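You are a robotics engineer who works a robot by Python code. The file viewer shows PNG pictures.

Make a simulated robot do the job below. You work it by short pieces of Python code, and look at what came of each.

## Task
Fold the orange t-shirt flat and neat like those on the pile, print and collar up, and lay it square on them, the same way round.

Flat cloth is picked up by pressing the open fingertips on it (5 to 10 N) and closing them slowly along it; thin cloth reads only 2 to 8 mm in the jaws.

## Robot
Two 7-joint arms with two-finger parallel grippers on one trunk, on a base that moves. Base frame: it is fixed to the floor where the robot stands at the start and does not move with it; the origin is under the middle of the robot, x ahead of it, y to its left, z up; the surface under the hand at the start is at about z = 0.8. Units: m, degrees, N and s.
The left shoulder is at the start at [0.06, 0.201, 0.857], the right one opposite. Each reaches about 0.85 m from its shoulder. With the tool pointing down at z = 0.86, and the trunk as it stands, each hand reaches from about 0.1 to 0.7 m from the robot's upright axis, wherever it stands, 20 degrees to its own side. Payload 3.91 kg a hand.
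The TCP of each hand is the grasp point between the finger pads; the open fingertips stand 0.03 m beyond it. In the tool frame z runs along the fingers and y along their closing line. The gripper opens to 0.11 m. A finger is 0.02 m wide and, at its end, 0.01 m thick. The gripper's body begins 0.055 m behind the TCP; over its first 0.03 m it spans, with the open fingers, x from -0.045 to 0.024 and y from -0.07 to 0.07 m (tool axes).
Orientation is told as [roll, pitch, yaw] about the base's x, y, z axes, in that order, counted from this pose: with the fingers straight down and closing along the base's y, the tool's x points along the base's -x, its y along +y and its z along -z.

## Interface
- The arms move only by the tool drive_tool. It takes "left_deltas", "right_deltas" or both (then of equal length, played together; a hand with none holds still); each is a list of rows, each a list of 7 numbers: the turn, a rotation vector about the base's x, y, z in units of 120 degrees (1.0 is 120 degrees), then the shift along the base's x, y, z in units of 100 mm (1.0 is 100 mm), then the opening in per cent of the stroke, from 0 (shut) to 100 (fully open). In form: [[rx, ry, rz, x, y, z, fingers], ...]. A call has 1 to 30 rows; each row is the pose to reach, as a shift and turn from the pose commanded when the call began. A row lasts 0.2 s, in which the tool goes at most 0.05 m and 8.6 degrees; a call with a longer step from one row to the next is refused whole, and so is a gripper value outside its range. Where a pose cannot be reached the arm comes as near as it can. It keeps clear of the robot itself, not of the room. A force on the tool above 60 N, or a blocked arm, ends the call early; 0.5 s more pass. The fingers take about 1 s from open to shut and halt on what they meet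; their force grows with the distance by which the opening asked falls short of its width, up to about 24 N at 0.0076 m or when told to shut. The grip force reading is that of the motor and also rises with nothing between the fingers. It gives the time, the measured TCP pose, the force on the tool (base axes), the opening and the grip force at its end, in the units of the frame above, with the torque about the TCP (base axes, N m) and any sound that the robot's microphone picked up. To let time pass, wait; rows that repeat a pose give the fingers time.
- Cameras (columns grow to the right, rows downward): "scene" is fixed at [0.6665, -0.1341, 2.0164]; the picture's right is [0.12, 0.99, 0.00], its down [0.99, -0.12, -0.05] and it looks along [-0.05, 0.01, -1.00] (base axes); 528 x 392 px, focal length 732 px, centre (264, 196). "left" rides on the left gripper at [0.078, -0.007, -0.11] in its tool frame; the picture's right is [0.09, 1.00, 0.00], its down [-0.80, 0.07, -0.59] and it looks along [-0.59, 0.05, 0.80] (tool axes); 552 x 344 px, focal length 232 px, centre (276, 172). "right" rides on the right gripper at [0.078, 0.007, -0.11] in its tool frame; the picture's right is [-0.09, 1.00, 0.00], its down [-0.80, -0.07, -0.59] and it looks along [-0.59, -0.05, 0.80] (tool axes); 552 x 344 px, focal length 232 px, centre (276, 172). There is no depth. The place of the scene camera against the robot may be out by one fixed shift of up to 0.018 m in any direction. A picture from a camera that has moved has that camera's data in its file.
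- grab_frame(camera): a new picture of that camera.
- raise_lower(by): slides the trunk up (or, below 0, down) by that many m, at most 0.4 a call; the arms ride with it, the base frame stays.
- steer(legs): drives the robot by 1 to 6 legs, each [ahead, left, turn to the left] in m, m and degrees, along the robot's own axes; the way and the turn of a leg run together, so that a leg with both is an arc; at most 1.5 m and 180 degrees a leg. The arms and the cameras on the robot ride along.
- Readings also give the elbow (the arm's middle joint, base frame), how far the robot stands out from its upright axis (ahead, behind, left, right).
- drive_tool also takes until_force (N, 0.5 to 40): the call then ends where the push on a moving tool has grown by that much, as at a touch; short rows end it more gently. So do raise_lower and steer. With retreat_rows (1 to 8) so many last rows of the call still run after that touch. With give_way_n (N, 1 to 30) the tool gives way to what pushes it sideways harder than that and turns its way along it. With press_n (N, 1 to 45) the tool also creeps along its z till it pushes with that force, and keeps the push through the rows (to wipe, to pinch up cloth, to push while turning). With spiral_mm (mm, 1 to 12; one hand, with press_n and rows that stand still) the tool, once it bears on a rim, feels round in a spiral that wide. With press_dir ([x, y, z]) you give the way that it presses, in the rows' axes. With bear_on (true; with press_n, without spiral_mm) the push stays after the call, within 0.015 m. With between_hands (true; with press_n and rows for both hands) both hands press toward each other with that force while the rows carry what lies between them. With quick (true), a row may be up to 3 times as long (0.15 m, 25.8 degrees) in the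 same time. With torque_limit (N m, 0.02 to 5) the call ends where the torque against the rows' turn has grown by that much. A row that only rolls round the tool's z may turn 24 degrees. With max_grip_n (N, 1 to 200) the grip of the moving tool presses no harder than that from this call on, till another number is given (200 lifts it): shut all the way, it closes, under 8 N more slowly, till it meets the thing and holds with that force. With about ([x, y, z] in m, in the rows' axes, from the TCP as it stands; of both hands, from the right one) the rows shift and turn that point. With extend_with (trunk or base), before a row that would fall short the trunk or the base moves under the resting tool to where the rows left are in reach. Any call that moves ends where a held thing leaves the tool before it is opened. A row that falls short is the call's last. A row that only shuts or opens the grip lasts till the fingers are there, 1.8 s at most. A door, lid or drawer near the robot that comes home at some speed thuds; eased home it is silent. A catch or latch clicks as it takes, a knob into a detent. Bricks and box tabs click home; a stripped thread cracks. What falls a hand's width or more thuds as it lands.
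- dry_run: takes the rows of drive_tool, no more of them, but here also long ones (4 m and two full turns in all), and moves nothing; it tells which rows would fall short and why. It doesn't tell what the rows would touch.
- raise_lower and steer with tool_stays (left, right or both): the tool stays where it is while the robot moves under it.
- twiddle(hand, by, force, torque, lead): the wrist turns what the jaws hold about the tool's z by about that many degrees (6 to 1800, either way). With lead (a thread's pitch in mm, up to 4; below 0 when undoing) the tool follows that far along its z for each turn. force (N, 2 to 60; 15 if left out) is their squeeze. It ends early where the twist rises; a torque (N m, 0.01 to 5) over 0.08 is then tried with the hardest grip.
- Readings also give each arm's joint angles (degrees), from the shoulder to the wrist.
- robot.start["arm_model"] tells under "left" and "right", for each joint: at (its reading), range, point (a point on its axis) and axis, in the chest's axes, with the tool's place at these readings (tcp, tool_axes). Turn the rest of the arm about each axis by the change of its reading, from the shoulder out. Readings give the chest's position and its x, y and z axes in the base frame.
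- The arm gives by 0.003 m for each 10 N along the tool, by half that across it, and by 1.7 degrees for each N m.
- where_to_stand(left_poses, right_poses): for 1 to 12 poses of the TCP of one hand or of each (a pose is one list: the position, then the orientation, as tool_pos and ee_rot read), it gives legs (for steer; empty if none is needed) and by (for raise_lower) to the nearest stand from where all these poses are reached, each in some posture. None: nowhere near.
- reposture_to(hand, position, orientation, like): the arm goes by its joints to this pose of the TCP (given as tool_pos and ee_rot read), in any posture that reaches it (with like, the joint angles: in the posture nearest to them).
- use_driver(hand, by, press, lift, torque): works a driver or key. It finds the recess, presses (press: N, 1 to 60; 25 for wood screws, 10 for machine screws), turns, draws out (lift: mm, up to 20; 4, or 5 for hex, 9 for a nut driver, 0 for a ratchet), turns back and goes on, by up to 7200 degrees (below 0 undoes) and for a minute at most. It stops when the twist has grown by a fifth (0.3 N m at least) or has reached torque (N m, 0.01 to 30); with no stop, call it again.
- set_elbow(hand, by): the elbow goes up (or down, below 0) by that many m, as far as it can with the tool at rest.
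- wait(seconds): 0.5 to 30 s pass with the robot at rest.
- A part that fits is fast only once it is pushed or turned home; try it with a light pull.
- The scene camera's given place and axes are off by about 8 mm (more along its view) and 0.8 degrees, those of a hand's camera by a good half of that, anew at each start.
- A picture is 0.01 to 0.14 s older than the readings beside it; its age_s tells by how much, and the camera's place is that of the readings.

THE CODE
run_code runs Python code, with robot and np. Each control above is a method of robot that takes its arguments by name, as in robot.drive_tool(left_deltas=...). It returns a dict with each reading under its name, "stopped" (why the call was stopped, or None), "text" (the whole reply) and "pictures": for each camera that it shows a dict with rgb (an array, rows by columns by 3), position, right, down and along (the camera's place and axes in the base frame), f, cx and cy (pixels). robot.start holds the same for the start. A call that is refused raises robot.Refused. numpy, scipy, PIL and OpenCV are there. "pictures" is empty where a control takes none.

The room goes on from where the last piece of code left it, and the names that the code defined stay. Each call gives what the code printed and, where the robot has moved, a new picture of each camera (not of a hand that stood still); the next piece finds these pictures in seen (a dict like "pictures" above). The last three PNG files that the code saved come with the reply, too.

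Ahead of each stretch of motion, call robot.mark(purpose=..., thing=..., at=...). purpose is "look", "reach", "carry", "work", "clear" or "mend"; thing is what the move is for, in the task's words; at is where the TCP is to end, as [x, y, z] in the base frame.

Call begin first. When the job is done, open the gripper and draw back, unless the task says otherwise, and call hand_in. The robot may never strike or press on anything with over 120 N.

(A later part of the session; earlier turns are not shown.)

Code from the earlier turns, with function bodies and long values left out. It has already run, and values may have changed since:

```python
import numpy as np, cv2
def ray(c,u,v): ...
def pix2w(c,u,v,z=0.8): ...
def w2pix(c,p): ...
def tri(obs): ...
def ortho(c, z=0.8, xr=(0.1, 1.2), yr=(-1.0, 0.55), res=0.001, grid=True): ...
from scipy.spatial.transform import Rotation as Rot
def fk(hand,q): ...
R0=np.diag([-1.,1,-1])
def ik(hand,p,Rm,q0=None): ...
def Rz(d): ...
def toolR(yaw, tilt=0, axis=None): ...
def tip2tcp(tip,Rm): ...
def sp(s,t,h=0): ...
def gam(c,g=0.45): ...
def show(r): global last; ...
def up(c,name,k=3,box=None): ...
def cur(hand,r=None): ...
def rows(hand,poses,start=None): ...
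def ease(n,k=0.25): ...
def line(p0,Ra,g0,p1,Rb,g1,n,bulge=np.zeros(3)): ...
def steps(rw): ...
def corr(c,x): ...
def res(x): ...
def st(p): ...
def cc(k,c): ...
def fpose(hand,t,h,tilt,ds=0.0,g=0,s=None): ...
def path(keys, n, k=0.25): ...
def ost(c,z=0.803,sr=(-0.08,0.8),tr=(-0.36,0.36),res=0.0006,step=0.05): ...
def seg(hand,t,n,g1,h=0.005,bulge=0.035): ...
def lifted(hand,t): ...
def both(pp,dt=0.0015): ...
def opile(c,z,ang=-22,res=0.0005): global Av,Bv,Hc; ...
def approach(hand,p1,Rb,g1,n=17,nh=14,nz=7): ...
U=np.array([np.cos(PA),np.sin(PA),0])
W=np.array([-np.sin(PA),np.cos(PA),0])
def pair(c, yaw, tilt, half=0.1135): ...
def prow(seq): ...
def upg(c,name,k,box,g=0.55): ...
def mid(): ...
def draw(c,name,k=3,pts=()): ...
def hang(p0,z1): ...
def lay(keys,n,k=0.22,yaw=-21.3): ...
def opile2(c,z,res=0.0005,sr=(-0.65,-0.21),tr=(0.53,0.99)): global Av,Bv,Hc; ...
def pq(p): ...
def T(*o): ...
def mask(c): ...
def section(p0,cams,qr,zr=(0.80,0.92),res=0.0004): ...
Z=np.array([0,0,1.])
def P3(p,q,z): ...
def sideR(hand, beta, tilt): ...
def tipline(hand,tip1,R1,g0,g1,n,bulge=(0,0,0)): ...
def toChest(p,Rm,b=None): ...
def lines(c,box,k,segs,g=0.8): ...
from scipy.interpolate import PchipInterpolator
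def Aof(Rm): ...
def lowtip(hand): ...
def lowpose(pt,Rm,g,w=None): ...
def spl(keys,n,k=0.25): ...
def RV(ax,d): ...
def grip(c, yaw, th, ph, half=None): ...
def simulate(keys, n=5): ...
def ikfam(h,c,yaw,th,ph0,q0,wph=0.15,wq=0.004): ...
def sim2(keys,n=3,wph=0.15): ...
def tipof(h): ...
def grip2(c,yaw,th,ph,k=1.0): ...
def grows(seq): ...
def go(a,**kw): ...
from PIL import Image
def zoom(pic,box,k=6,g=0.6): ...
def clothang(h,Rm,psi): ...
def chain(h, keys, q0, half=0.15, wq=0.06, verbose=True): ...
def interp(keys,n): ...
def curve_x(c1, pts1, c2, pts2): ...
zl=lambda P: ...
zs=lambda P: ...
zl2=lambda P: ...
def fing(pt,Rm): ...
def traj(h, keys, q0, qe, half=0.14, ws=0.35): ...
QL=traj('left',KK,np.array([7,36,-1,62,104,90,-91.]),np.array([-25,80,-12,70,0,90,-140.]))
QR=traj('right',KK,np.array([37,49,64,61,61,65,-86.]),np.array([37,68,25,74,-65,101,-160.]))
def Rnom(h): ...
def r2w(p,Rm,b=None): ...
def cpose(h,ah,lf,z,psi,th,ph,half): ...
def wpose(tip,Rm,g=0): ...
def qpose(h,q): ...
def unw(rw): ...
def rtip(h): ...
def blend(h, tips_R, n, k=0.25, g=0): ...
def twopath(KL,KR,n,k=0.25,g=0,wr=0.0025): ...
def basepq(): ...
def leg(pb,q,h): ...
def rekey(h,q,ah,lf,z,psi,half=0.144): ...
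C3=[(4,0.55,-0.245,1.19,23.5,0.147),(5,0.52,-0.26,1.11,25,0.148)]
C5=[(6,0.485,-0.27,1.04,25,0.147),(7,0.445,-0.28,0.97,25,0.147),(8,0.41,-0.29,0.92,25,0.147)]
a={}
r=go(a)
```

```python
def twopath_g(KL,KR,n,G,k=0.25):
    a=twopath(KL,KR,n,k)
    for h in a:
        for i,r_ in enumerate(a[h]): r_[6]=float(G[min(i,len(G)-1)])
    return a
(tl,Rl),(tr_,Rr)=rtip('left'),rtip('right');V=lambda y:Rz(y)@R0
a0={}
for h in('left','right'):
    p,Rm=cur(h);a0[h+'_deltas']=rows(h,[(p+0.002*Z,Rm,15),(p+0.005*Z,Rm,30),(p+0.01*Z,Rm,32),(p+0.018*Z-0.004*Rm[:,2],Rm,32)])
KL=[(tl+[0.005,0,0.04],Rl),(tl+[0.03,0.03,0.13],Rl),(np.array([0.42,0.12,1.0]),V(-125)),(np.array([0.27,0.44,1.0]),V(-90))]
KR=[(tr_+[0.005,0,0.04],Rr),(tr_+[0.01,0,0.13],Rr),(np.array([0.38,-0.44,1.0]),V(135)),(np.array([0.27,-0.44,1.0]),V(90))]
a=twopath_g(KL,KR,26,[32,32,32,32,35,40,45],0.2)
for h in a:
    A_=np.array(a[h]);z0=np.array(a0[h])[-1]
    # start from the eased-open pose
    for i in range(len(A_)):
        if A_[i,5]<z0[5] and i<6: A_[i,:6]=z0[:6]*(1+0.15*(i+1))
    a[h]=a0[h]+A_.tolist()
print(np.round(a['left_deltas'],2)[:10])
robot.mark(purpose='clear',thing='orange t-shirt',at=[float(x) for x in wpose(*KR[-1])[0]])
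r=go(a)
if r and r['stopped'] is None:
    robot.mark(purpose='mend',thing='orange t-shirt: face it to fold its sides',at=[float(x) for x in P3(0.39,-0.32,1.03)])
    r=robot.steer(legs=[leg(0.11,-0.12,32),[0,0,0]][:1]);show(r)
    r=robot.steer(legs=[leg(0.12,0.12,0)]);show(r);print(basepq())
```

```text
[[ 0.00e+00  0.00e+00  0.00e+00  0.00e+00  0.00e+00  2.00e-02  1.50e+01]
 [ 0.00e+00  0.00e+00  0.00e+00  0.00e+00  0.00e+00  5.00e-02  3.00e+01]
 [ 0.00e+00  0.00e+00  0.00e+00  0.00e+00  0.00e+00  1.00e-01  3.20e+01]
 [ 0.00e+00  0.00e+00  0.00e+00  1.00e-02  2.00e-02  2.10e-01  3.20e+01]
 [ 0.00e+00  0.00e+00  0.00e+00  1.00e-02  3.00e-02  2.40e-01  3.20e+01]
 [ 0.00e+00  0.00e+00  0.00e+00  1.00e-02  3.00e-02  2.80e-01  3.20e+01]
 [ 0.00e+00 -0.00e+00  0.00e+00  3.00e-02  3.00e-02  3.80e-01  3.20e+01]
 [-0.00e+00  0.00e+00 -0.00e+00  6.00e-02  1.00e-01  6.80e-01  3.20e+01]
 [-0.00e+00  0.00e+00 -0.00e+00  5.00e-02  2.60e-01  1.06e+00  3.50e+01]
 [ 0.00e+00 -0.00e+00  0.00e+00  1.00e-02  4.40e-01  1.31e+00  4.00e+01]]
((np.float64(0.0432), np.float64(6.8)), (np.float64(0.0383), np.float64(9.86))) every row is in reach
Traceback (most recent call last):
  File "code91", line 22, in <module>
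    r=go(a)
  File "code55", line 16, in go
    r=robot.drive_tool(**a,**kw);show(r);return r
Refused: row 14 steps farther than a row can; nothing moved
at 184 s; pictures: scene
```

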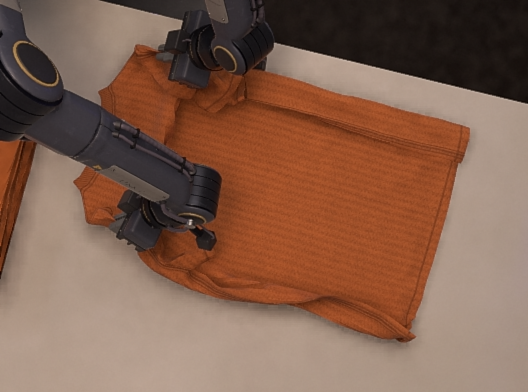

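```python
from scipy.spatial.transform import RotationSpline
def hp(h,K,n,G,k=0.25,start=None,wr=0.0055):
    # world-frame keys (fingertip, R) -> poses; G: openings per key (first is the start)
    K=[(tipof(h),cur(h)[1]) if start is None else start]+list(K)
    d=np.cumsum([0]+[np.hypot(np.linalg.norm(K[i+1][0]-K[i][0]),wr*np.degrees(Rot.from_matrix(K[i+1][1]@K[i][1].T).magnitude()))+1e-4 for i in range(len(K)-1)]);d=d/d[-1];e=np.clip(ease(n,k),0,1)
    Pp=PchipInterpolator(d,np.array([k_[0] for k_ in K]))(e)
    rv=[np.zeros(3)]
    for k_ in K[1:]:
        v=Rot.from_matrix(k_[1]@K[0][1].T).as_rotvec();nn=np.linalg.norm(v)
        if nn>1e-6 and np.linalg.norm(v-2*np.pi*v/nn-rv[-1])<np.linalg.norm(v-rv[-1]): v=v-2*np.pi*v/nn
        rv.append(v)
    Rr=Rot.from_rotvec(PchipInterpolator(d,np.array(rv))(e)).as_matrix()@K[0][1]
    g=np.interp(e,d,G) if np.ndim(G) else np.full(n,G)
    return [(tip2tcp(p,Rm),Rm,float(g_)) for p,Rm,g_ in zip(Pp,Rr,g)]
a={}
for h,K in(('left',KL),('right',KR)):
    p,Rm=cur(h);pre=[(p+0.002*Z,Rm,15),(p+0.005*Z,Rm,30),(p+0.01*Z,Rm,32),(p+0.018*Z-0.004*Rm[:,2],Rm,32)]
    a[h+'_deltas']=unw(rows(h,pre+hp(h,[r2w(*k) for k in K[1:]],26,[32,32,40,45],0.2,start=(pre[-1][0]+0.03*Rm[:,2],Rm))))
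print(np.round(a['right_deltas'],2)[3:12])
robot.mark(purpose='clear',thing='orange t-shirt',at=[float(x) for x in wpose(*KR[-1])[0]])
r=go(a)
if r and r['stopped'] is None:
    robot.mark(purpose='mend',thing='orange t-shirt: face it to fold its sides',at=[float(x) for x in P3(0.39,-0.32,1.03)])
    l1=leg(0.12,-0.12,32);dl=Rz(-16)@np.array([0,0.24,0])/np.sinc(32/360)
    r=robot.steer(legs=[l1,[float(dl[0]),float(dl[1]),-32.]]);show(r);print(basepq())
```

```text
[[ 0.000e+00  0.000e+00  0.000e+00 -0.000e+00  3.000e-02  2.100e-01
   3.200e+01]
 [ 0.000e+00  0.000e+00  0.000e+00  0.000e+00  3.000e-02  2.700e-01
   3.200e+01]
 [ 0.000e+00  0.000e+00  0.000e+00  2.000e-02  4.000e-02  4.200e-01
   3.200e+01]
 [ 0.000e+00  0.000e+00  0.000e+00  3.000e-02  5.000e-02  6.600e-01
   3.200e+01]
 [ 0.000e+00  0.000e+00  0.000e+00  6.000e-02  6.000e-02  9.600e-01
   3.200e+01]
 [ 0.000e+00  0.000e+00 -0.000e+00  7.000e-02  7.000e-02  1.240e+00
   3.200e+01]
 [ 0.000e+00 -0.000e+00 -0.000e+00  7.000e-02  6.000e-02  1.360e+00
   3.245e+01]
 [ 2.000e-02 -0.000e+00 -2.000e-02  6.000e-02  3.000e-02  1.440e+00
   3.319e+01]
 [ 5.000e-02 -1.000e-02 -4.000e-02  3.000e-02 -4.000e-02  1.530e+00
   3.393e+01]]
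((np.float64(0.0401), np.float64(7.58)), (np.float64(0.0306), np.float64(8.58))) every row is in reach
stopped: None t 190.6
left [-0.1043, 0.1105, 1.0293] [0.0, 0.1, -47.0] F [0.2, -0.1, 0.0] w 0.049 g 0.1 q [-31.6, 13.7, -81.4, 118.6, 0.2, 44.1, -138.2]
right [0.4962, -0.5314, 1.0305] [0.0, -0.3, 133.2] F [-0.3, 0.1, 0.1] w 0.0478 g 0.2 q [48.5, 3.0, 6.2, 117.9, -20.3, 47.3, -119.9]
base [-0.0024, -0.3946, 43.1] chest [-0.0041, -0.3953, 1.1352]
stopped: None t 194.2
left [0.5634, 0.3714, 1.0296] [0.0, 0.1, -111.5] F [0.2, -0.3, 0.1] w 0.049 g 0.1 q [-31.6, 13.7, -81.4, 118.6, 0.2, 44.1, -138.2]
right [0.2437, -0.4468, 1.0308] [0.1, 0.0, 68.7] F [0.0, 0.4, 0.0] w 0.0478 g 0.1 q [48.3, 2.8, 6.3, 118.1, -20.7, 47.3, -119.3]
base [0.1464, 0.0659, -21.0] chest [0.1507, 0.0627, 1.1352]
(np.float64(0.1120607011114372), np.float64(0.11497029732245255), 0.5)
at 194 s; pictures: scene, right, left
```

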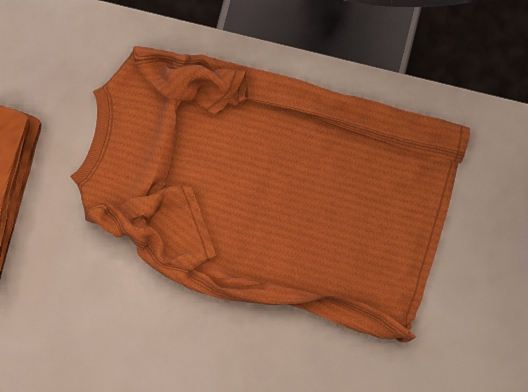

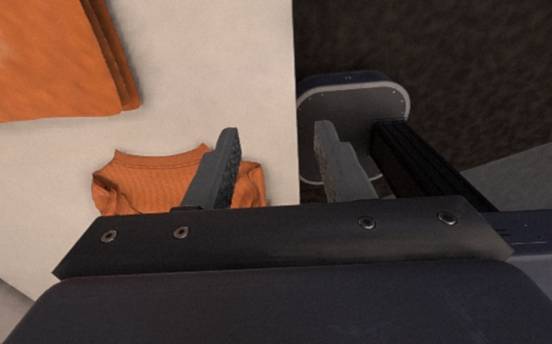

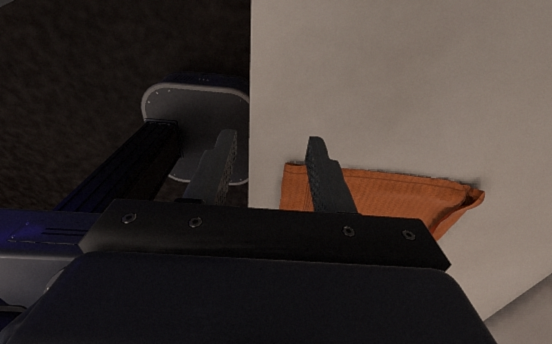

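```python
P29=dict(seen)
def top(pic,cam='scene',z=0.81,qr=(-0.32,0.5),pr=(0.33,0.85),res=0.0006,g=0.8,grid=0.05,name=None,pts=()):
    c=cc(cam,pic);qs=np.arange(qr[1],qr[0],-res);ps=np.arange(pr[1],pr[0],-res)
    Pw=ps[:,None,None]*U+qs[None,:,None]*W+z*Z;d=Pw-np.array(c['position']);al=d@np.array(c['along'])
    u=c['cx']+c['f']*(d@np.array(c['right']))/al;v=c['cy']+c['f']*(d@np.array(c['down']))/al
    u[al<=0]=-10
    im=cv2.remap((255*(pic['rgb']/255.)**g).astype(np.uint8),u.astype(np.float32),v.astype(np.float32),cv2.INTER_CUBIC)
    if grid:
        for q in np.arange(np.ceil(qr[0]/grid),np.floor(qr[1]/grid)+1)*grid:
            x=int((qr[1]-q)/res);cv2.putText(im,'%.2f'%q,(x-16,12),0,0.4,(0,0,255),1)
            for p in np.arange(np.ceil(pr[0]/grid),np.floor(pr[1]/grid)+1)*grid:
                y=int((pr[1]-p)/res);cv2.drawMarker(im,(x,y),(0,60,255),cv2.MARKER_CROSS,5,1)
        for p in np.arange(np.ceil(pr[0]/grid),np.floor(pr[1]/grid)+1)*grid: cv2.putText(im,'%.2f'%p,(2,int((pr[1]-p)/res)+4),0,0.4,(0,0,255),1)
    for p,q in pts: cv2.circle(im,(int((qr[1]-q)/res),int((pr[1]-p)/res)),4,(0,255,0),1)
    if name: Image.fromarray(im).save(name)
    return im
top(P29['scene'],name='/tmp/t.png')
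zoom(P29['scene'],(60,30,280,310),k=4,g=0.8).save('/tmp/zs.png')
zoom(P29['scene'],(270,80,490,360),k=4,g=0.8).save('/tmp/zs2.png')
```

```text
at 194 s; pictures: t.png, zs.png, zs2.png
```

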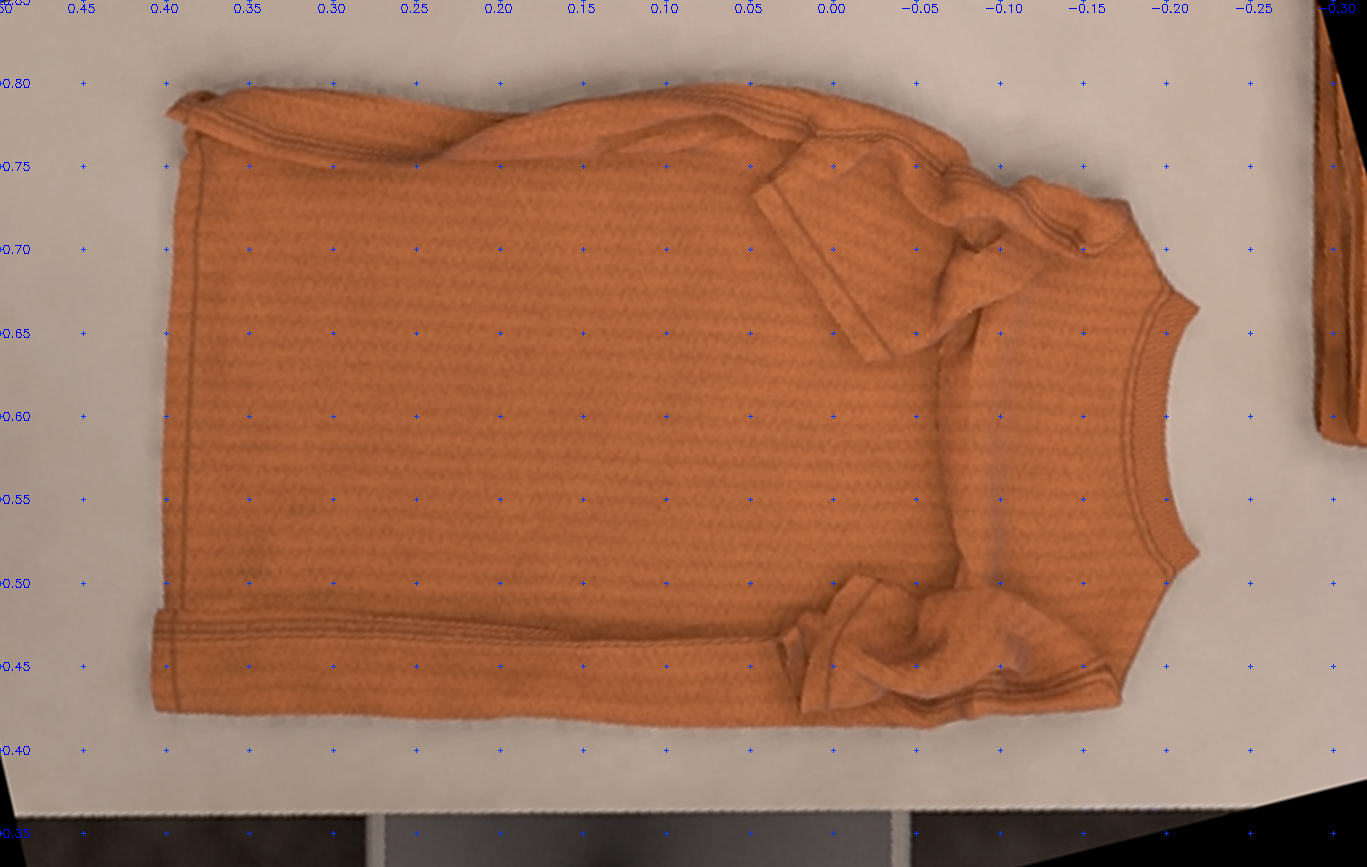

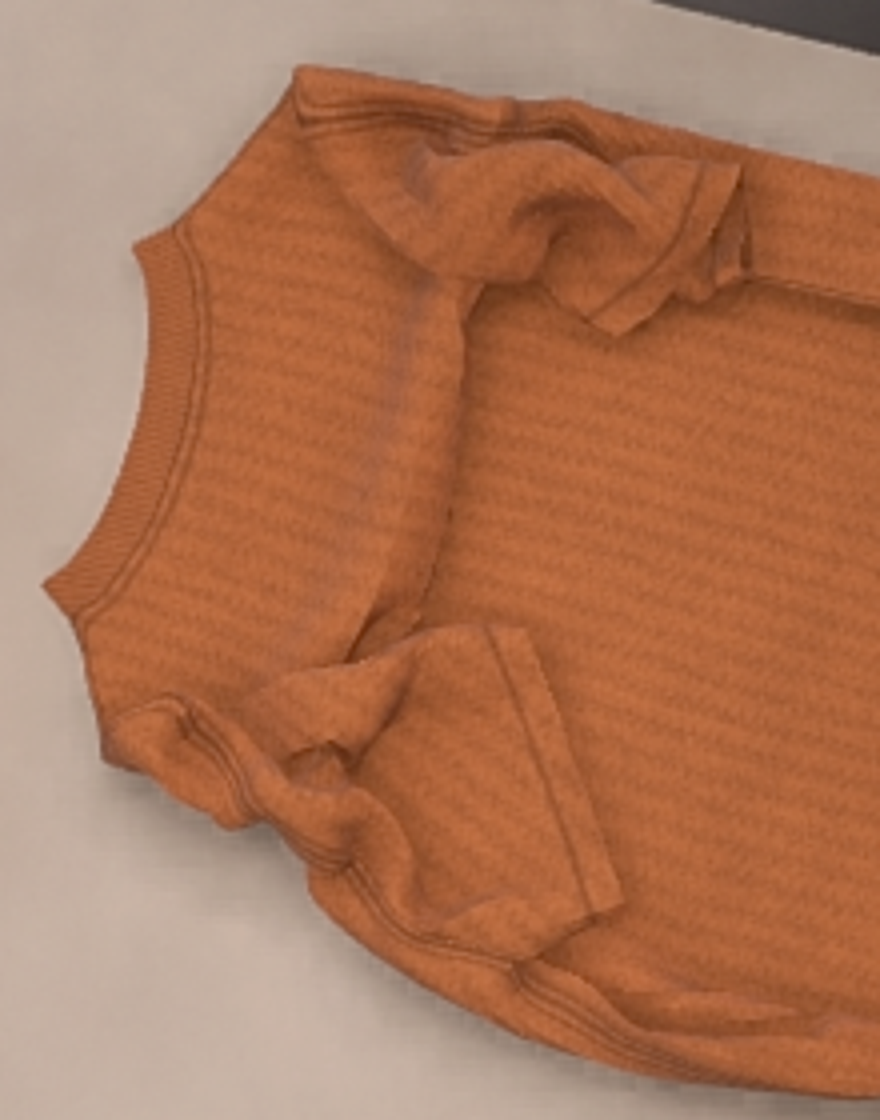

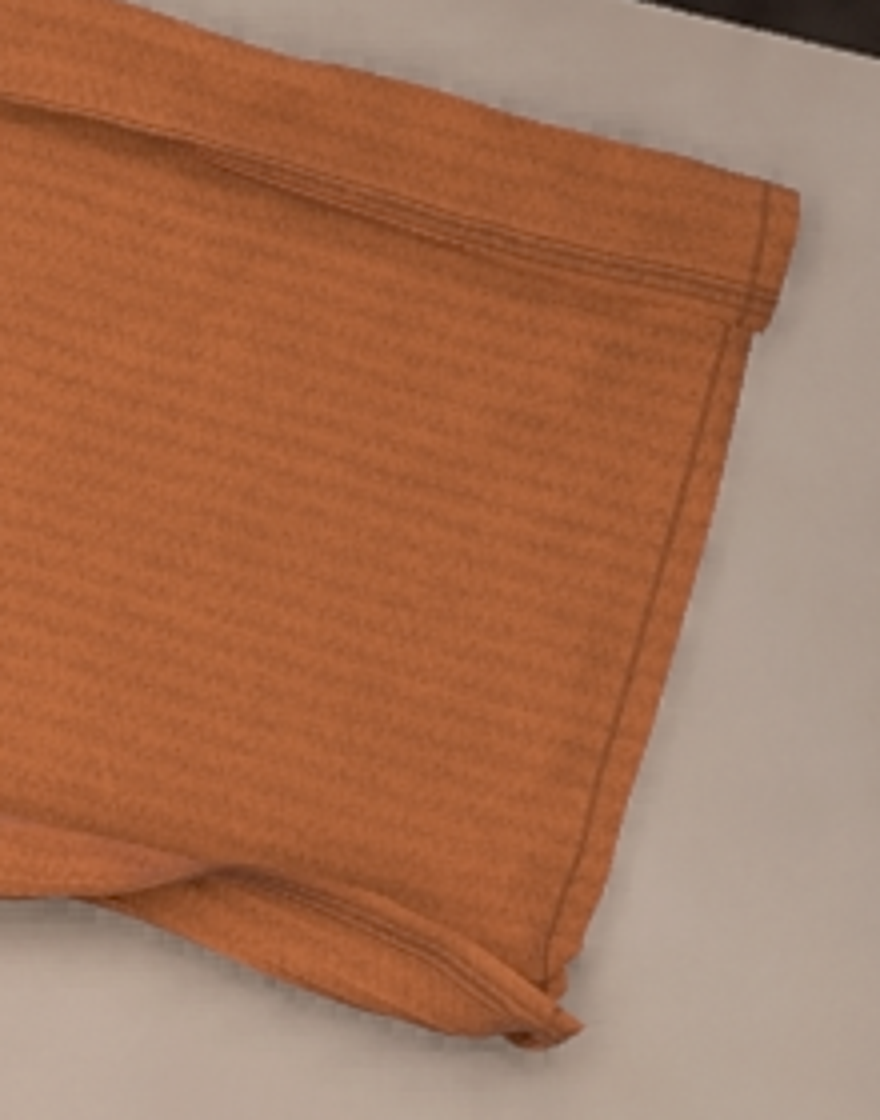

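```python
VW=lambda y:Rz(-21.5+y)@R0
aL=hp('left',[(P3(0.55,0.41,0.90),VW(-90)),(P3(0.594,0.365,0.809),VW(-90))],14,[45,90,90],0.3)
aR=hp('right',[(P3(0.55,-0.18,0.90),VW(90)),(P3(0.592,-0.152,0.809),VW(90))],14,[45,90,90],0.3)
robot.mark(purpose='mend',thing='orange t-shirt: smooth out the pleat',at=[float(x) for x in P3(0.594,0.46,0.833)])
r=go(dict(left_deltas=rows('left',aL),right_deltas=rows('right',aR)))
if r and r['stopped'] is None:
    n0=6;E=np.r_[np.zeros(n0),ease(11,0.3)]
    rl=[[0,0,0,*map(float,10*0.092*e*W),90] for e in E];rr=[[0,0,0,0,0,0,90] for e in E]
    r=robot.drive_tool(left_deltas=rl,right_deltas=rr,press_n=5);show(r)
```

```text
((np.float64(0.0355), np.float64(0.02)), (np.float64(0.0357), np.float64(0.04))) every row is in reach
stopped: None t 197.4
left [0.6867, 0.1224, 0.8388] [-0.2, 0.1, -111.5] F [0.0, -0.4, 0.3] w 0.0984 g 0.1 q [-18.4, 62.4, -40.9, 97.3, 32.0, 30.1, -121.7]
right [0.4958, -0.3576, 0.8391] [0.0, 0.0, 68.6] F [-0.1, 0.3, 0.2] w 0.0989 g 0.1 q [16.6, 52.0, 5.2, 98.0, -45.9, 33.8, -63.8]
base [0.1465, 0.0661, -21.0] chest [0.1525, 0.0626, 1.1353]
stopped: None t 201.2
left [0.7202, 0.206, 0.833] [0.0, -0.2, -111.6] F [-1.2, -3.4, 4.8] w 0.0984 g 0.1 q [-4.9, 59.7, -39.3, 92.2, 27.6, 31.8, -129.5]
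right [0.4954, -0.3577, 0.8326] [0.0, 0.0, 68.6] F [0.5, 0.6, 4.7] w 0.0989 g 0.1 q [16.6, 53.0, 4.7, 97.7, -46.3, 33.0, -63.5]
base [0.1465, 0.0661, -21.0] chest [0.152, 0.0628, 1.1354]
at 201 s; pictures: scene, right, left
```

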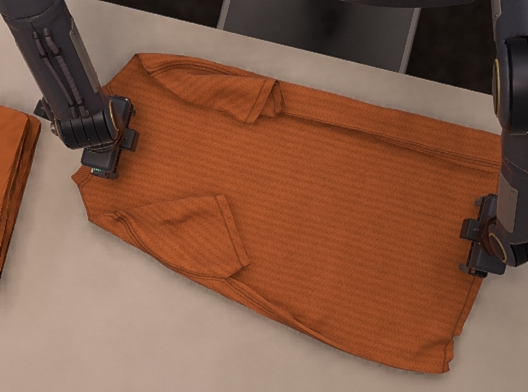

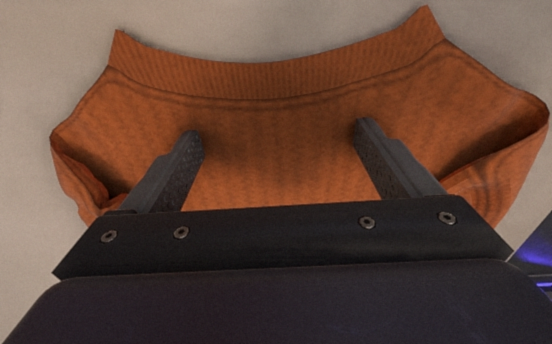

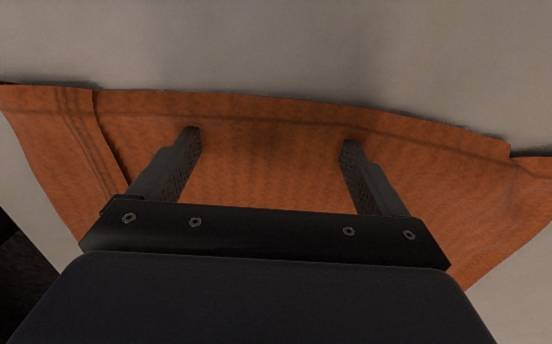

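```python
P30=dict(seen)
top(P30['scene'],qr=(-0.3,0.55),pr=(0.33,0.9),res=0.00065,name='/tmp/t.png')
zoom(P30['scene'],(70,30,330,330),k=4,g=0.8).save('/tmp/zs.png')
top(P30['right'],'right',z=0.803,qr=(-0.26,-0.02),pr=(0.38,0.8),res=0.0005,name='/tmp/t2.png')
```

```text
at 201 s; pictures: t.png, zs.png, t2.png
```

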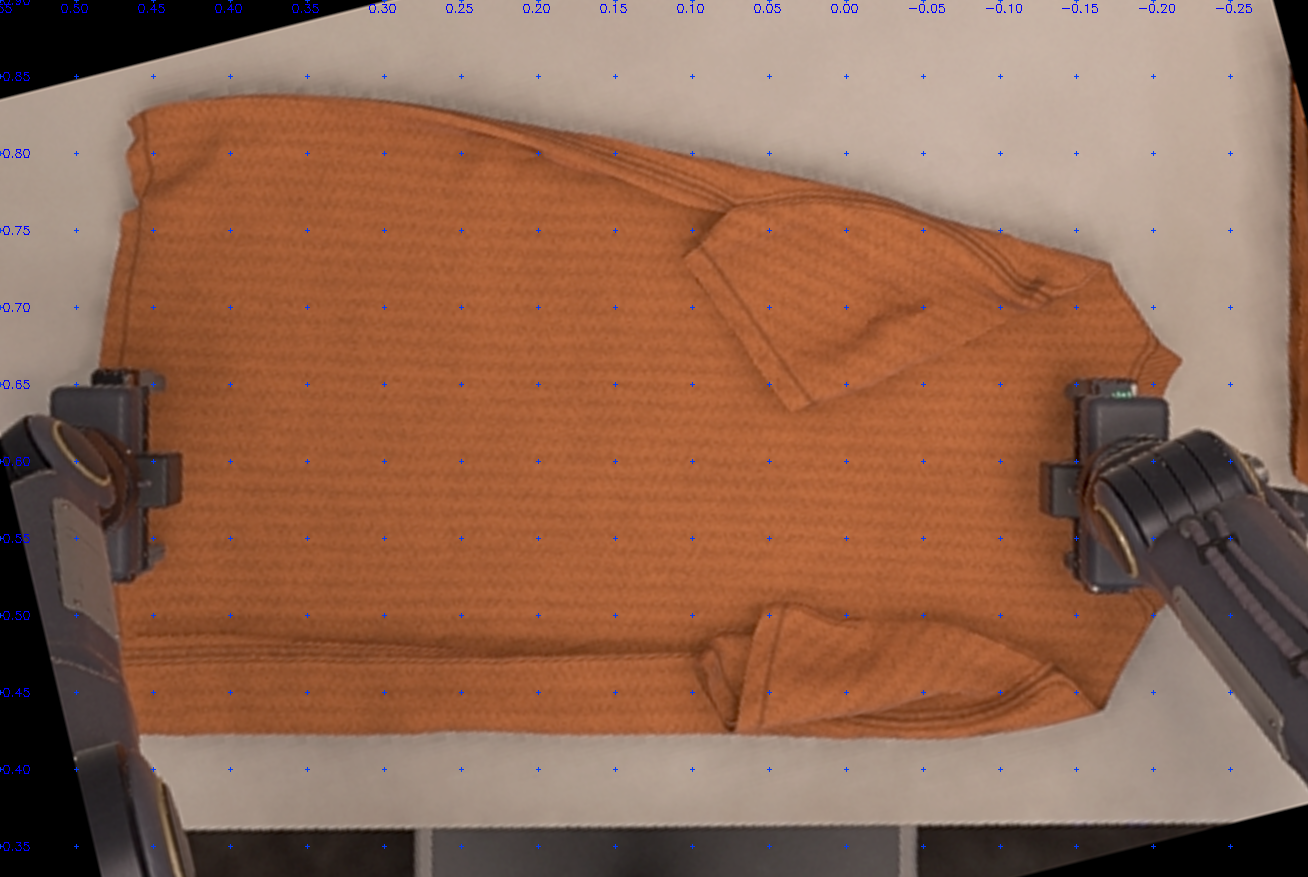

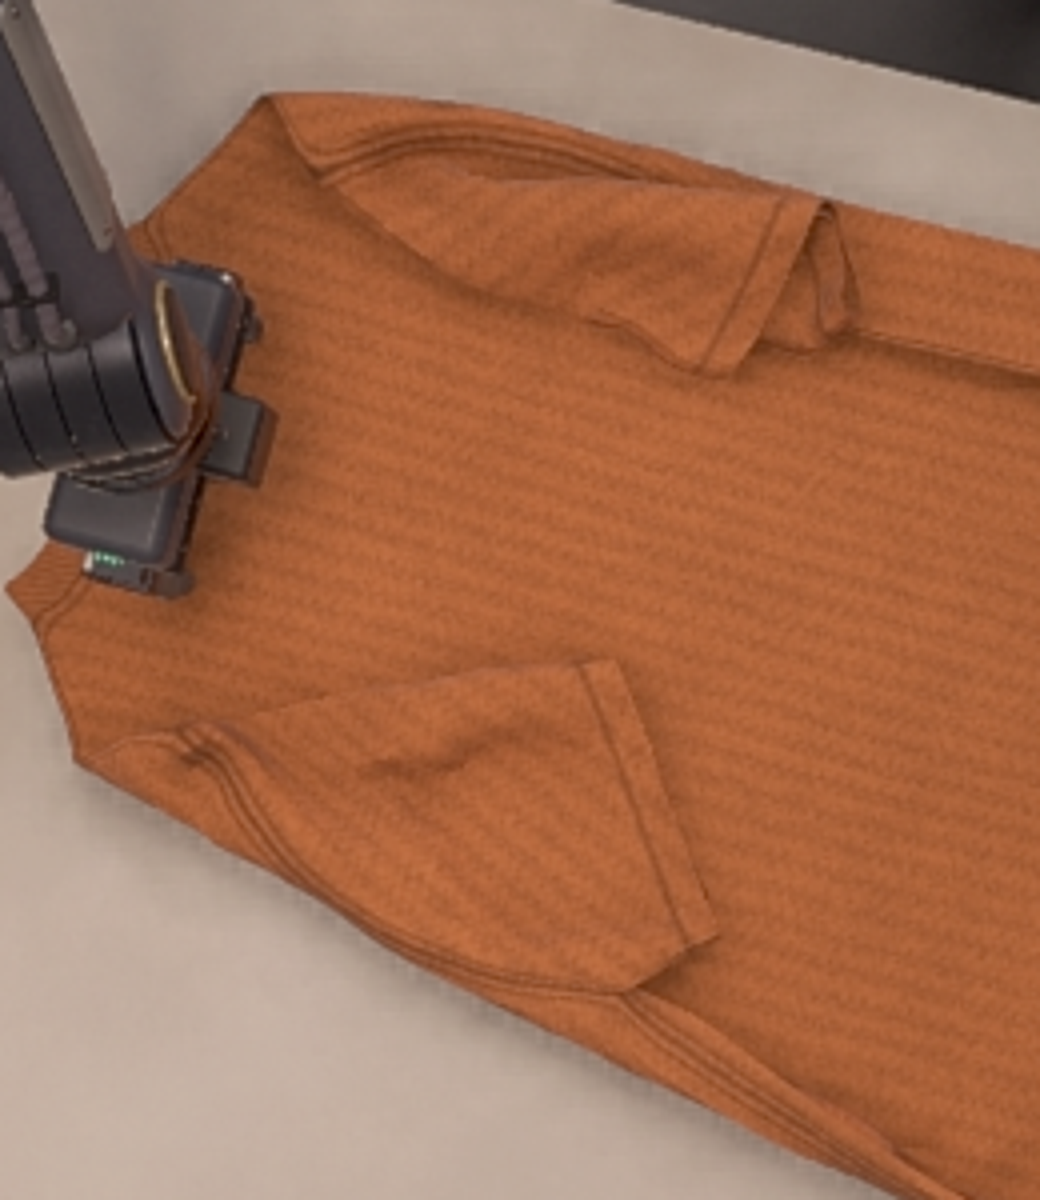

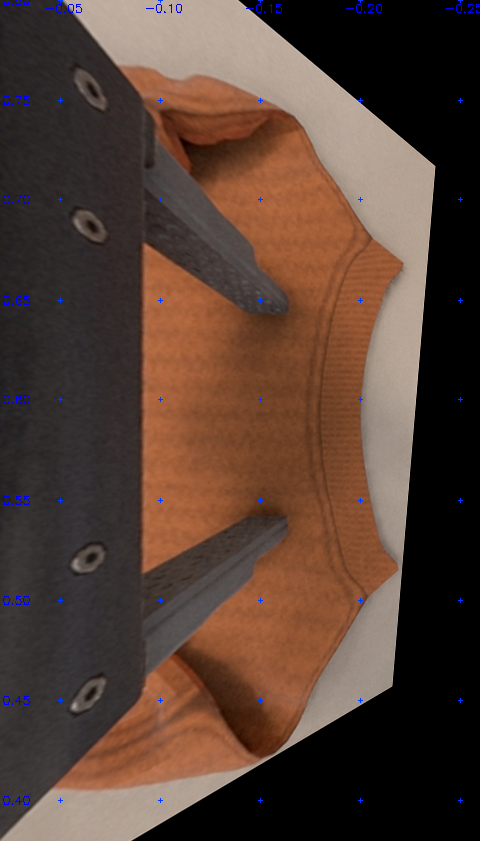

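```python
tl_,tr2=tipof('left'),tipof('right')
aL=hp('left',[(tl_+0.03*Z+0.005*U,VW(-90)),(P3(0.72,0.45,0.865),VW(-90)),(P3(0.812,0.44,0.84),VW(-90))],13,[90,90,70,48],0.3)
aR=hp('right',[(tr2+0.04*Z+0.005*W,VW(90)),(P3(0.62,-0.06,0.875),VW(103)),(P3(0.648,0.012,0.85),VW(113.5))],13,[90,90,70,48],0.3)
a=dict(left_deltas=rows('left',aL),right_deltas=rows('right',aR))
print(robot.dry_run(left_deltas=rows('left',aL+[(tip2tcp(P3(0.82,0.44,0.8),VW(-90)),VW(-90),48)]))['text'])
robot.mark(purpose='mend',thing='orange t-shirt: far hem corner and far sleeve',at=[float(x) for x in aR[-1][0]])
r=go(a)
```

```text
left hand would fall short: row 14 (row 14: joint 4 at its end (1 is at the shoulder); short by 0.037 m and 0.0 degrees; no clear posture reaches the last pose from here; it does with the base 0.1 m ahead and 0.0 to the left; it does with the tool turned by [12.0, -27.0, 0.0] degrees about the base axes; with extend_with the robot looks for a place from which the rows are in reach)
((np.float64(0.0316), np.float64(0.11)), (np.float64(0.0258), np.float64(3.85))) every row is in reach
stopped: None t 205.0
left [0.9184, 0.1144, 0.8673] [0.0, 0.1, -111.3] F [0.0, -0.2, 0.1] w 0.0526 g 0.0 q [11.0, 90.2, -42.2, 3.1, 22.5, 83.0, -101.6]
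right [0.6067, -0.2266, 0.8769] [0.1, -0.3, 92.0] F [0.1, 0.4, 0.0] w 0.0538 g 0.1 q [0.7, 60.2, 14.0, 84.9, -45.2, 48.1, -71.8]
base [0.1465, 0.0661, -21.0] chest [0.1535, 0.0631, 1.1348]
at 205 s; pictures: scene, right, left
```

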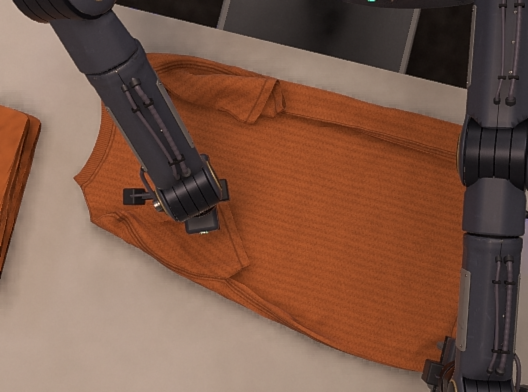

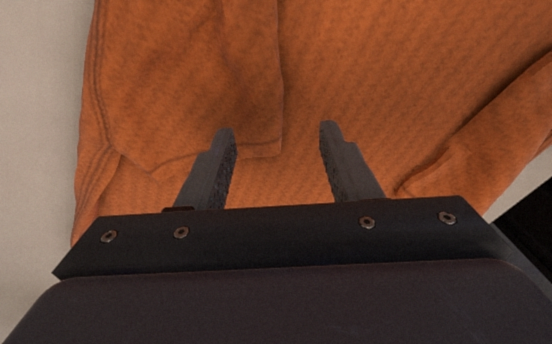

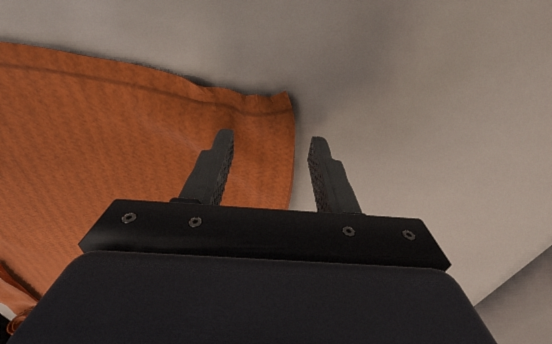

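```python
P31=dict(seen)
r=robot.steer(legs=[[0.052,0.04,0]],tool_stays='both');show(r);print(basepq(),pq(tipof('left')),pq(tipof('right')))
zoom(P31['right'],(130,30,400,220),k=4).save('/tmp/zr.png')
top(P31['right'],'right',z=0.81,qr=(-0.08,0.14),pr=(0.55,0.8),res=0.0003,grid=0.025,name='/tmp/t2.png')
top(P31['left'],'left',z=0.805,qr=(0.36,0.52),pr=(0.7,0.9),res=0.0003,grid=0.025,name='/tmp/t3.png')
```

```text
stopped: None t 207.3
left [0.9165, 0.1138, 0.8685] [0.1, 0.1, -111.4] F [0.2, -0.3, 0.2] w 0.0526 g 0.1 q [-6.2, 75.0, -42.3, 49.1, 23.9, 60.2, -108.3]
right [0.6062, -0.2278, 0.8776] [0.0, -0.3, 92.0] F [0.1, 0.4, 0.0] w 0.0538 g 0.0 q [4.0, 52.9, 11.5, 98.8, -48.0, 40.7, -69.6]
base [0.2111, 0.0795, -20.9] chest [0.215, 0.0811, 1.1351]
(np.float64(0.16727430107642374), np.float64(0.15133660561607012), 0.6000000000000014) [0.8111 0.4418 0.8385] [0.6474 0.0104 0.8476]
at 207 s; pictures: scene, zr.png, t2.png, t3.png
```

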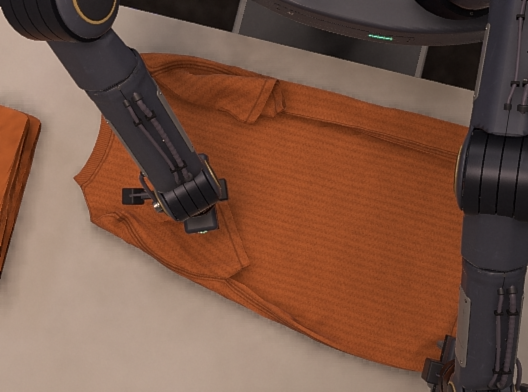

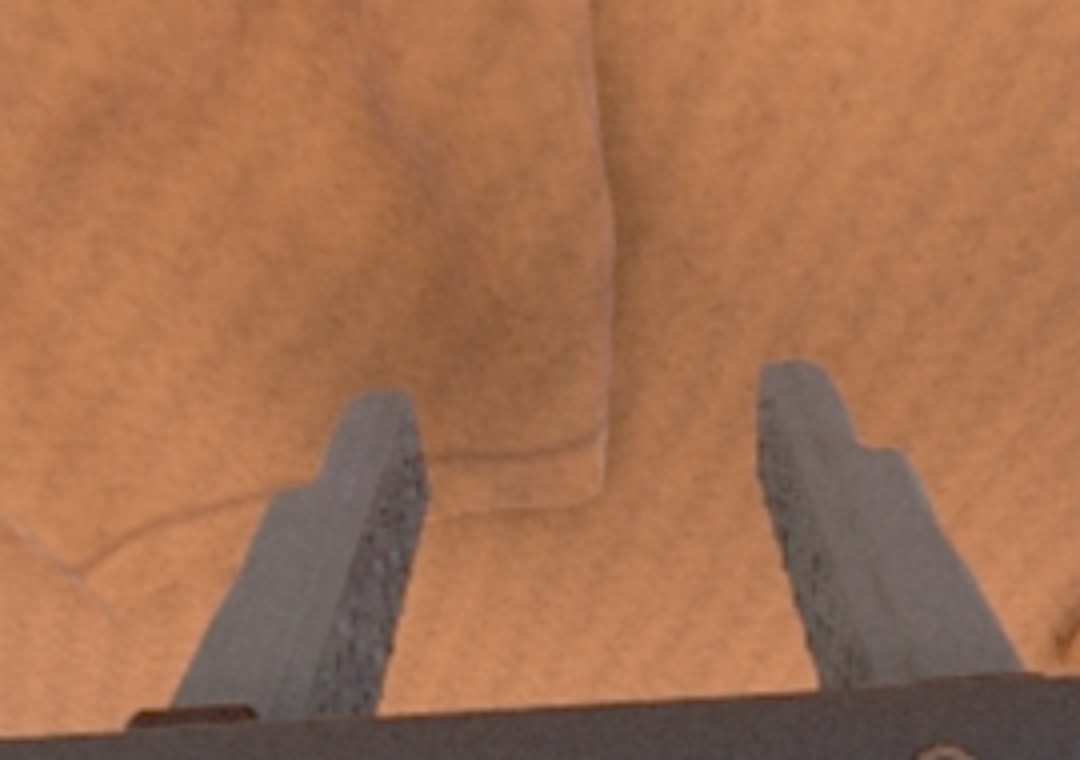

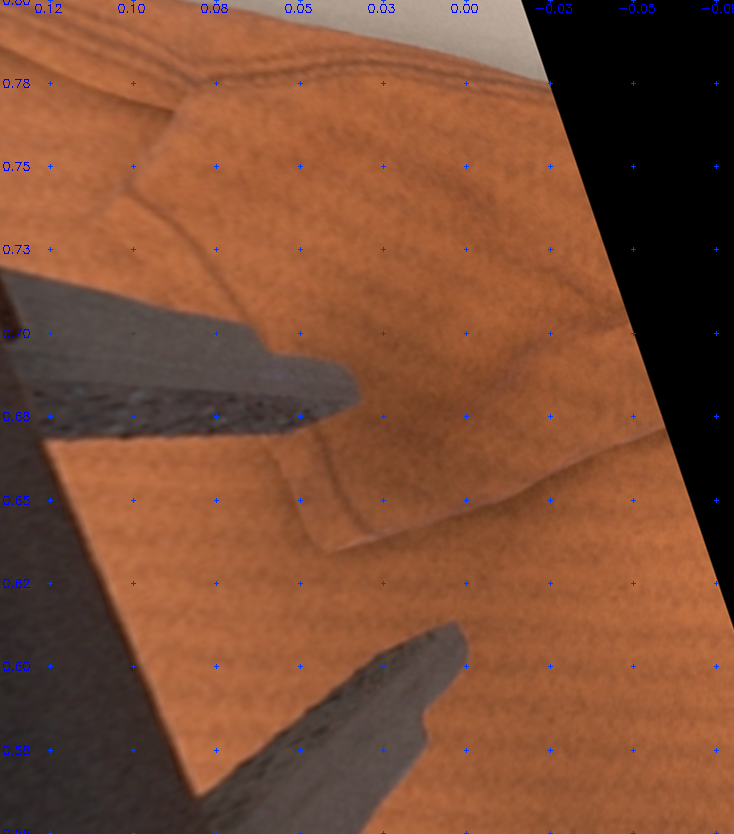

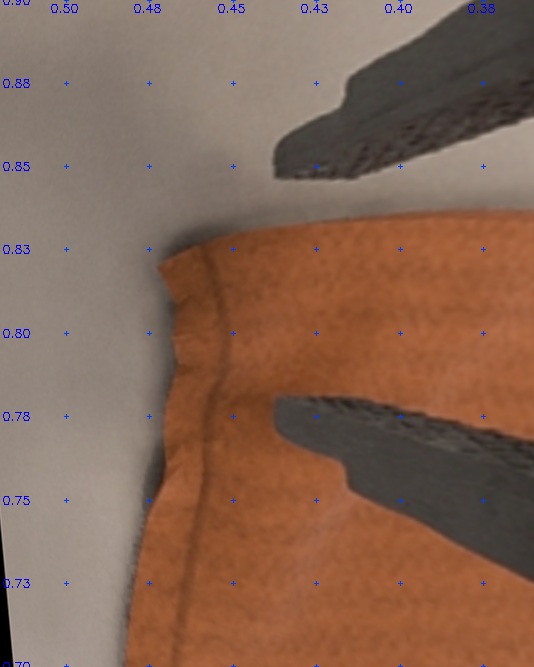

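```python
nS=0.917*U+0.40*W;RrS=VW(113.5);RlS=RV(W,2)@VW(-90)
print('outer tip lower?',(RlS[:,1]*np.sign(RlS[:,1]@U))[2])
cR=P3(0.654,0.013,0.8078);cL=P3(0.817,0.446,0.808)
aL=hp('left',[(cL,RlS)],5,48,0.3);aR=hp('right',[(cR,RrS)],5,48,0.3)
robot.mark(purpose='mend',thing='orange t-shirt: far hem corner and far sleeve',at=[float(x) for x in aR[-1][0]])
r=go(dict(left_deltas=rows('left',aL),right_deltas=rows('right',aR)))
G=[43,38,33,28,23,18,13,9,0,0,0]
def closing(d,G,w0,share=1.0,wend=0.004):
    return [[0,0,0,*map(float,10*d*share*(w0-max(g*0.0011,wend))/2),g] for g in G]
if r and r['stopped'] is None:
    r=robot.drive_tool(right_deltas=closing(nS,G,0.053,0.9));show(r)
    r=robot.drive_tool(left_deltas=[[0,0,0,0,0,0,48]]*6+closing(-U,G,0.053,0.6),press_n=7);show(r)
    a=dict(left_deltas=rows('left',hp('left',[(tipof('left')+0.04*Z-0.012*U,RlS)],6,0,0.3)),right_deltas=rows('right',hp('right',[(tipof('right')+0.04*Z-0.005*U-0.012*W,RrS)],6,0,0.3)))
    robot.mark(purpose='mend',thing='orange t-shirt: fold the far side in',at=[float(x) for x in P3(0.52,-0.04,0.85)])
    r=go(a)
```

```text
outer tip lower? -0.03489949670250098
((np.float64(0.008), np.float64(0.54)), (np.float64(0.0103), np.float64(0.08))) every row is in reach
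stopped: None t 209.2
left [0.9246, 0.115, 0.8377] [-2.1, -0.1, -111.3] F [0.1, -0.3, 0.2] w 0.0526 g 0.0 q [-2.1, 80.7, -41.6, 40.2, 23.4, 64.0, -106.6]
right [0.6136, -0.2273, 0.8374] [0.1, -0.3, 92.0] F [-0.1, 0.0, 0.3] w 0.0538 g 0.0 q [3.8, 59.1, 9.2, 95.7, -50.2, 37.3, -68.4]
base [0.2111, 0.0795, -20.9] chest [0.2153, 0.0812, 1.1351]
stopped: None t 211.5
left [0.9247, 0.1151, 0.8378] [-2.1, -0.1, -111.3] F [0.1, -0.3, 0.3] w 0.0526 g 0.2 q [-2.1, 80.7, -41.6, 40.2, 23.4, 64.0, -106.6]
right [0.6361, -0.2258, 0.8379] [0.2, 0.2, 92.0] F [-0.3, 0.4, 1.1] w 0.0038 g 23.9 q [3.1, 61.3, 10.2, 90.6, -48.9, 40.4, -69.8]
base [0.2111, 0.0795, -20.9] chest [0.2154, 0.0812, 1.1351]
stopped: None t 215.1
left [0.9116, 0.1213, 0.8334] [-1.8, -0.3, -111.6] F [1.5, -0.9, 8.0] w 0.0036 g 23.8 q [-3.3, 78.5, -40.7, 46.8, 23.2, 59.8, -108.6]
right [0.6357, -0.2261, 0.8381] [0.1, 0.2, 92.0] F [0.2, 0.3, 1.0] w 0.0038 g 23.7 q [3.1, 61.2, 10.2, 90.6, -48.9, 40.3, -69.8]
base [0.2111, 0.0795, -20.9] chest [0.2149, 0.0811, 1.1351]
((np.float64(0.0089), np.float64(0.08)), (np.float64(0.009), np.float64(0.05))) every row is in reach
stopped: None t 216.7
left [0.8988, 0.1255, 0.8703] [-2.1, 0.2, -111.6] F [0.0, -0.4, 0.0] w 0.0036 g 24.6 q [-6.8, 72.6, -41.1, 54.1, 21.7, 59.6, -109.1]
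right [0.6268, -0.2351, 0.8782] [0.0, -0.3, 92.0] F [0.1, 0.2, -0.2] w 0.0038 g 24.0 q [4.5, 54.8, 12.5, 93.8, -46.5, 43.5, -72.5]
base [0.2111, 0.0795, -20.9] chest [0.2152, 0.0812, 1.135]
at 217 s; pictures: scene, right, left
```

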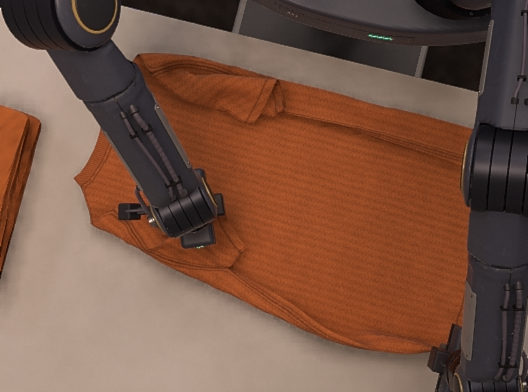

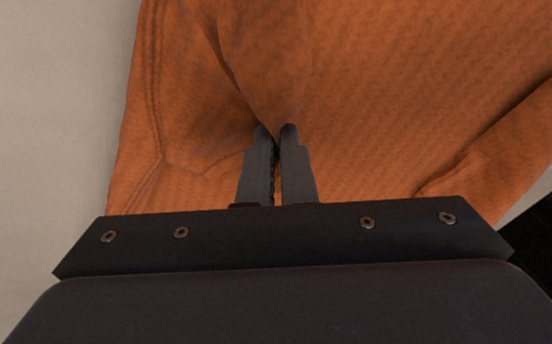

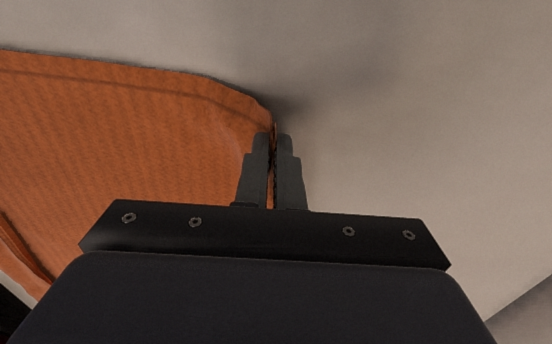

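```python
P32=dict(seen)
def lean(Rm,dirv,deg):
    # lean the fingers toward the horizontal direction dirv
    k=np.cross([0,0,-1.],dirv/np.linalg.norm(dirv));return RV(k,deg)@Rm
nF=0.534*U+0.845*W
aL=hp('left',[(P3(0.74,0.449,0.858),lean(VW(-90),U,8)),(P3(0.695,0.451,0.845),lean(VW(-90),U,20)),(P3(0.674,0.452,0.822),lean(VW(-90),U,30))],16,0,0.3)
aR=hp('right',[(P3(0.615,-0.012,0.858),lean(VW(127),nF,8)),(P3(0.565,-0.029,0.847),lean(VW(140),nF,17)),(P3(0.543,-0.036,0.824),lean(VW(147),nF,25))],16,0,0.3)
r=go(dict(left_deltas=rows('left',aL),right_deltas=rows('right',aR)))
```

```text
((np.float64(0.0137), np.float64(2.91)), (np.float64(0.0139), np.float64(3.68))) every row is in reach
stopped: None t 220.6
left [0.7789, 0.1788, 0.8476] [29.8, -0.1, -111.3] F [-0.3, -0.1, -0.1] w 0.0036 g 24.2 q [20.2, 48.3, -0.6, 112.9, 18.7, -16.9, -135.7]
right [0.4817, -0.2404, 0.8507] [-24.8, -0.1, 125.4] F [0.3, 0.1, -0.1] w 0.0038 g 23.8 q [13.3, 44.6, -9.7, 128.0, -69.3, -13.1, -98.2]
base [0.2111, 0.0795, -20.9] chest [0.2144, 0.0816, 1.1353]
at 221 s; pictures: scene, right, left
```

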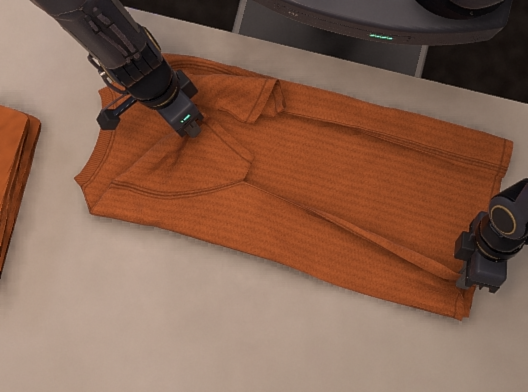

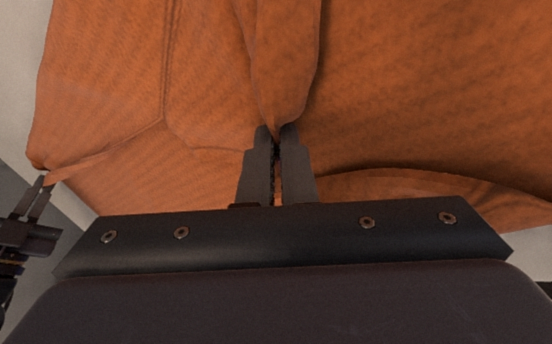

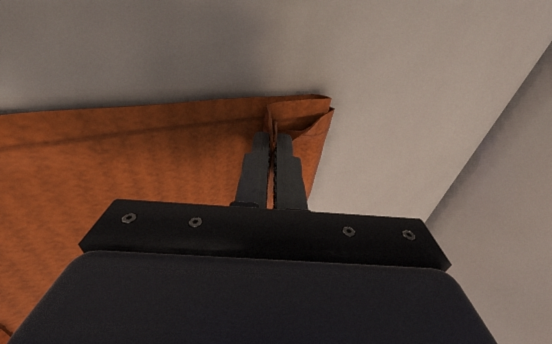

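```python
P33=dict(seen)
im=top(P33['scene'],qr=(-0.3,0.55),pr=(0.33,0.85),res=0.00065)
for p in(0.592-0.138,0.592,0.592+0.138): y=int((0.85-p)/0.00065);im[y,::6]=(0,255,0)
Image.fromarray(im).save('/tmp/t.png')
zoom(P33['left'],(200,70,400,220),k=5).save('/tmp/zl.png')
```

```text
at 221 s; pictures: t.png, zl.png
```

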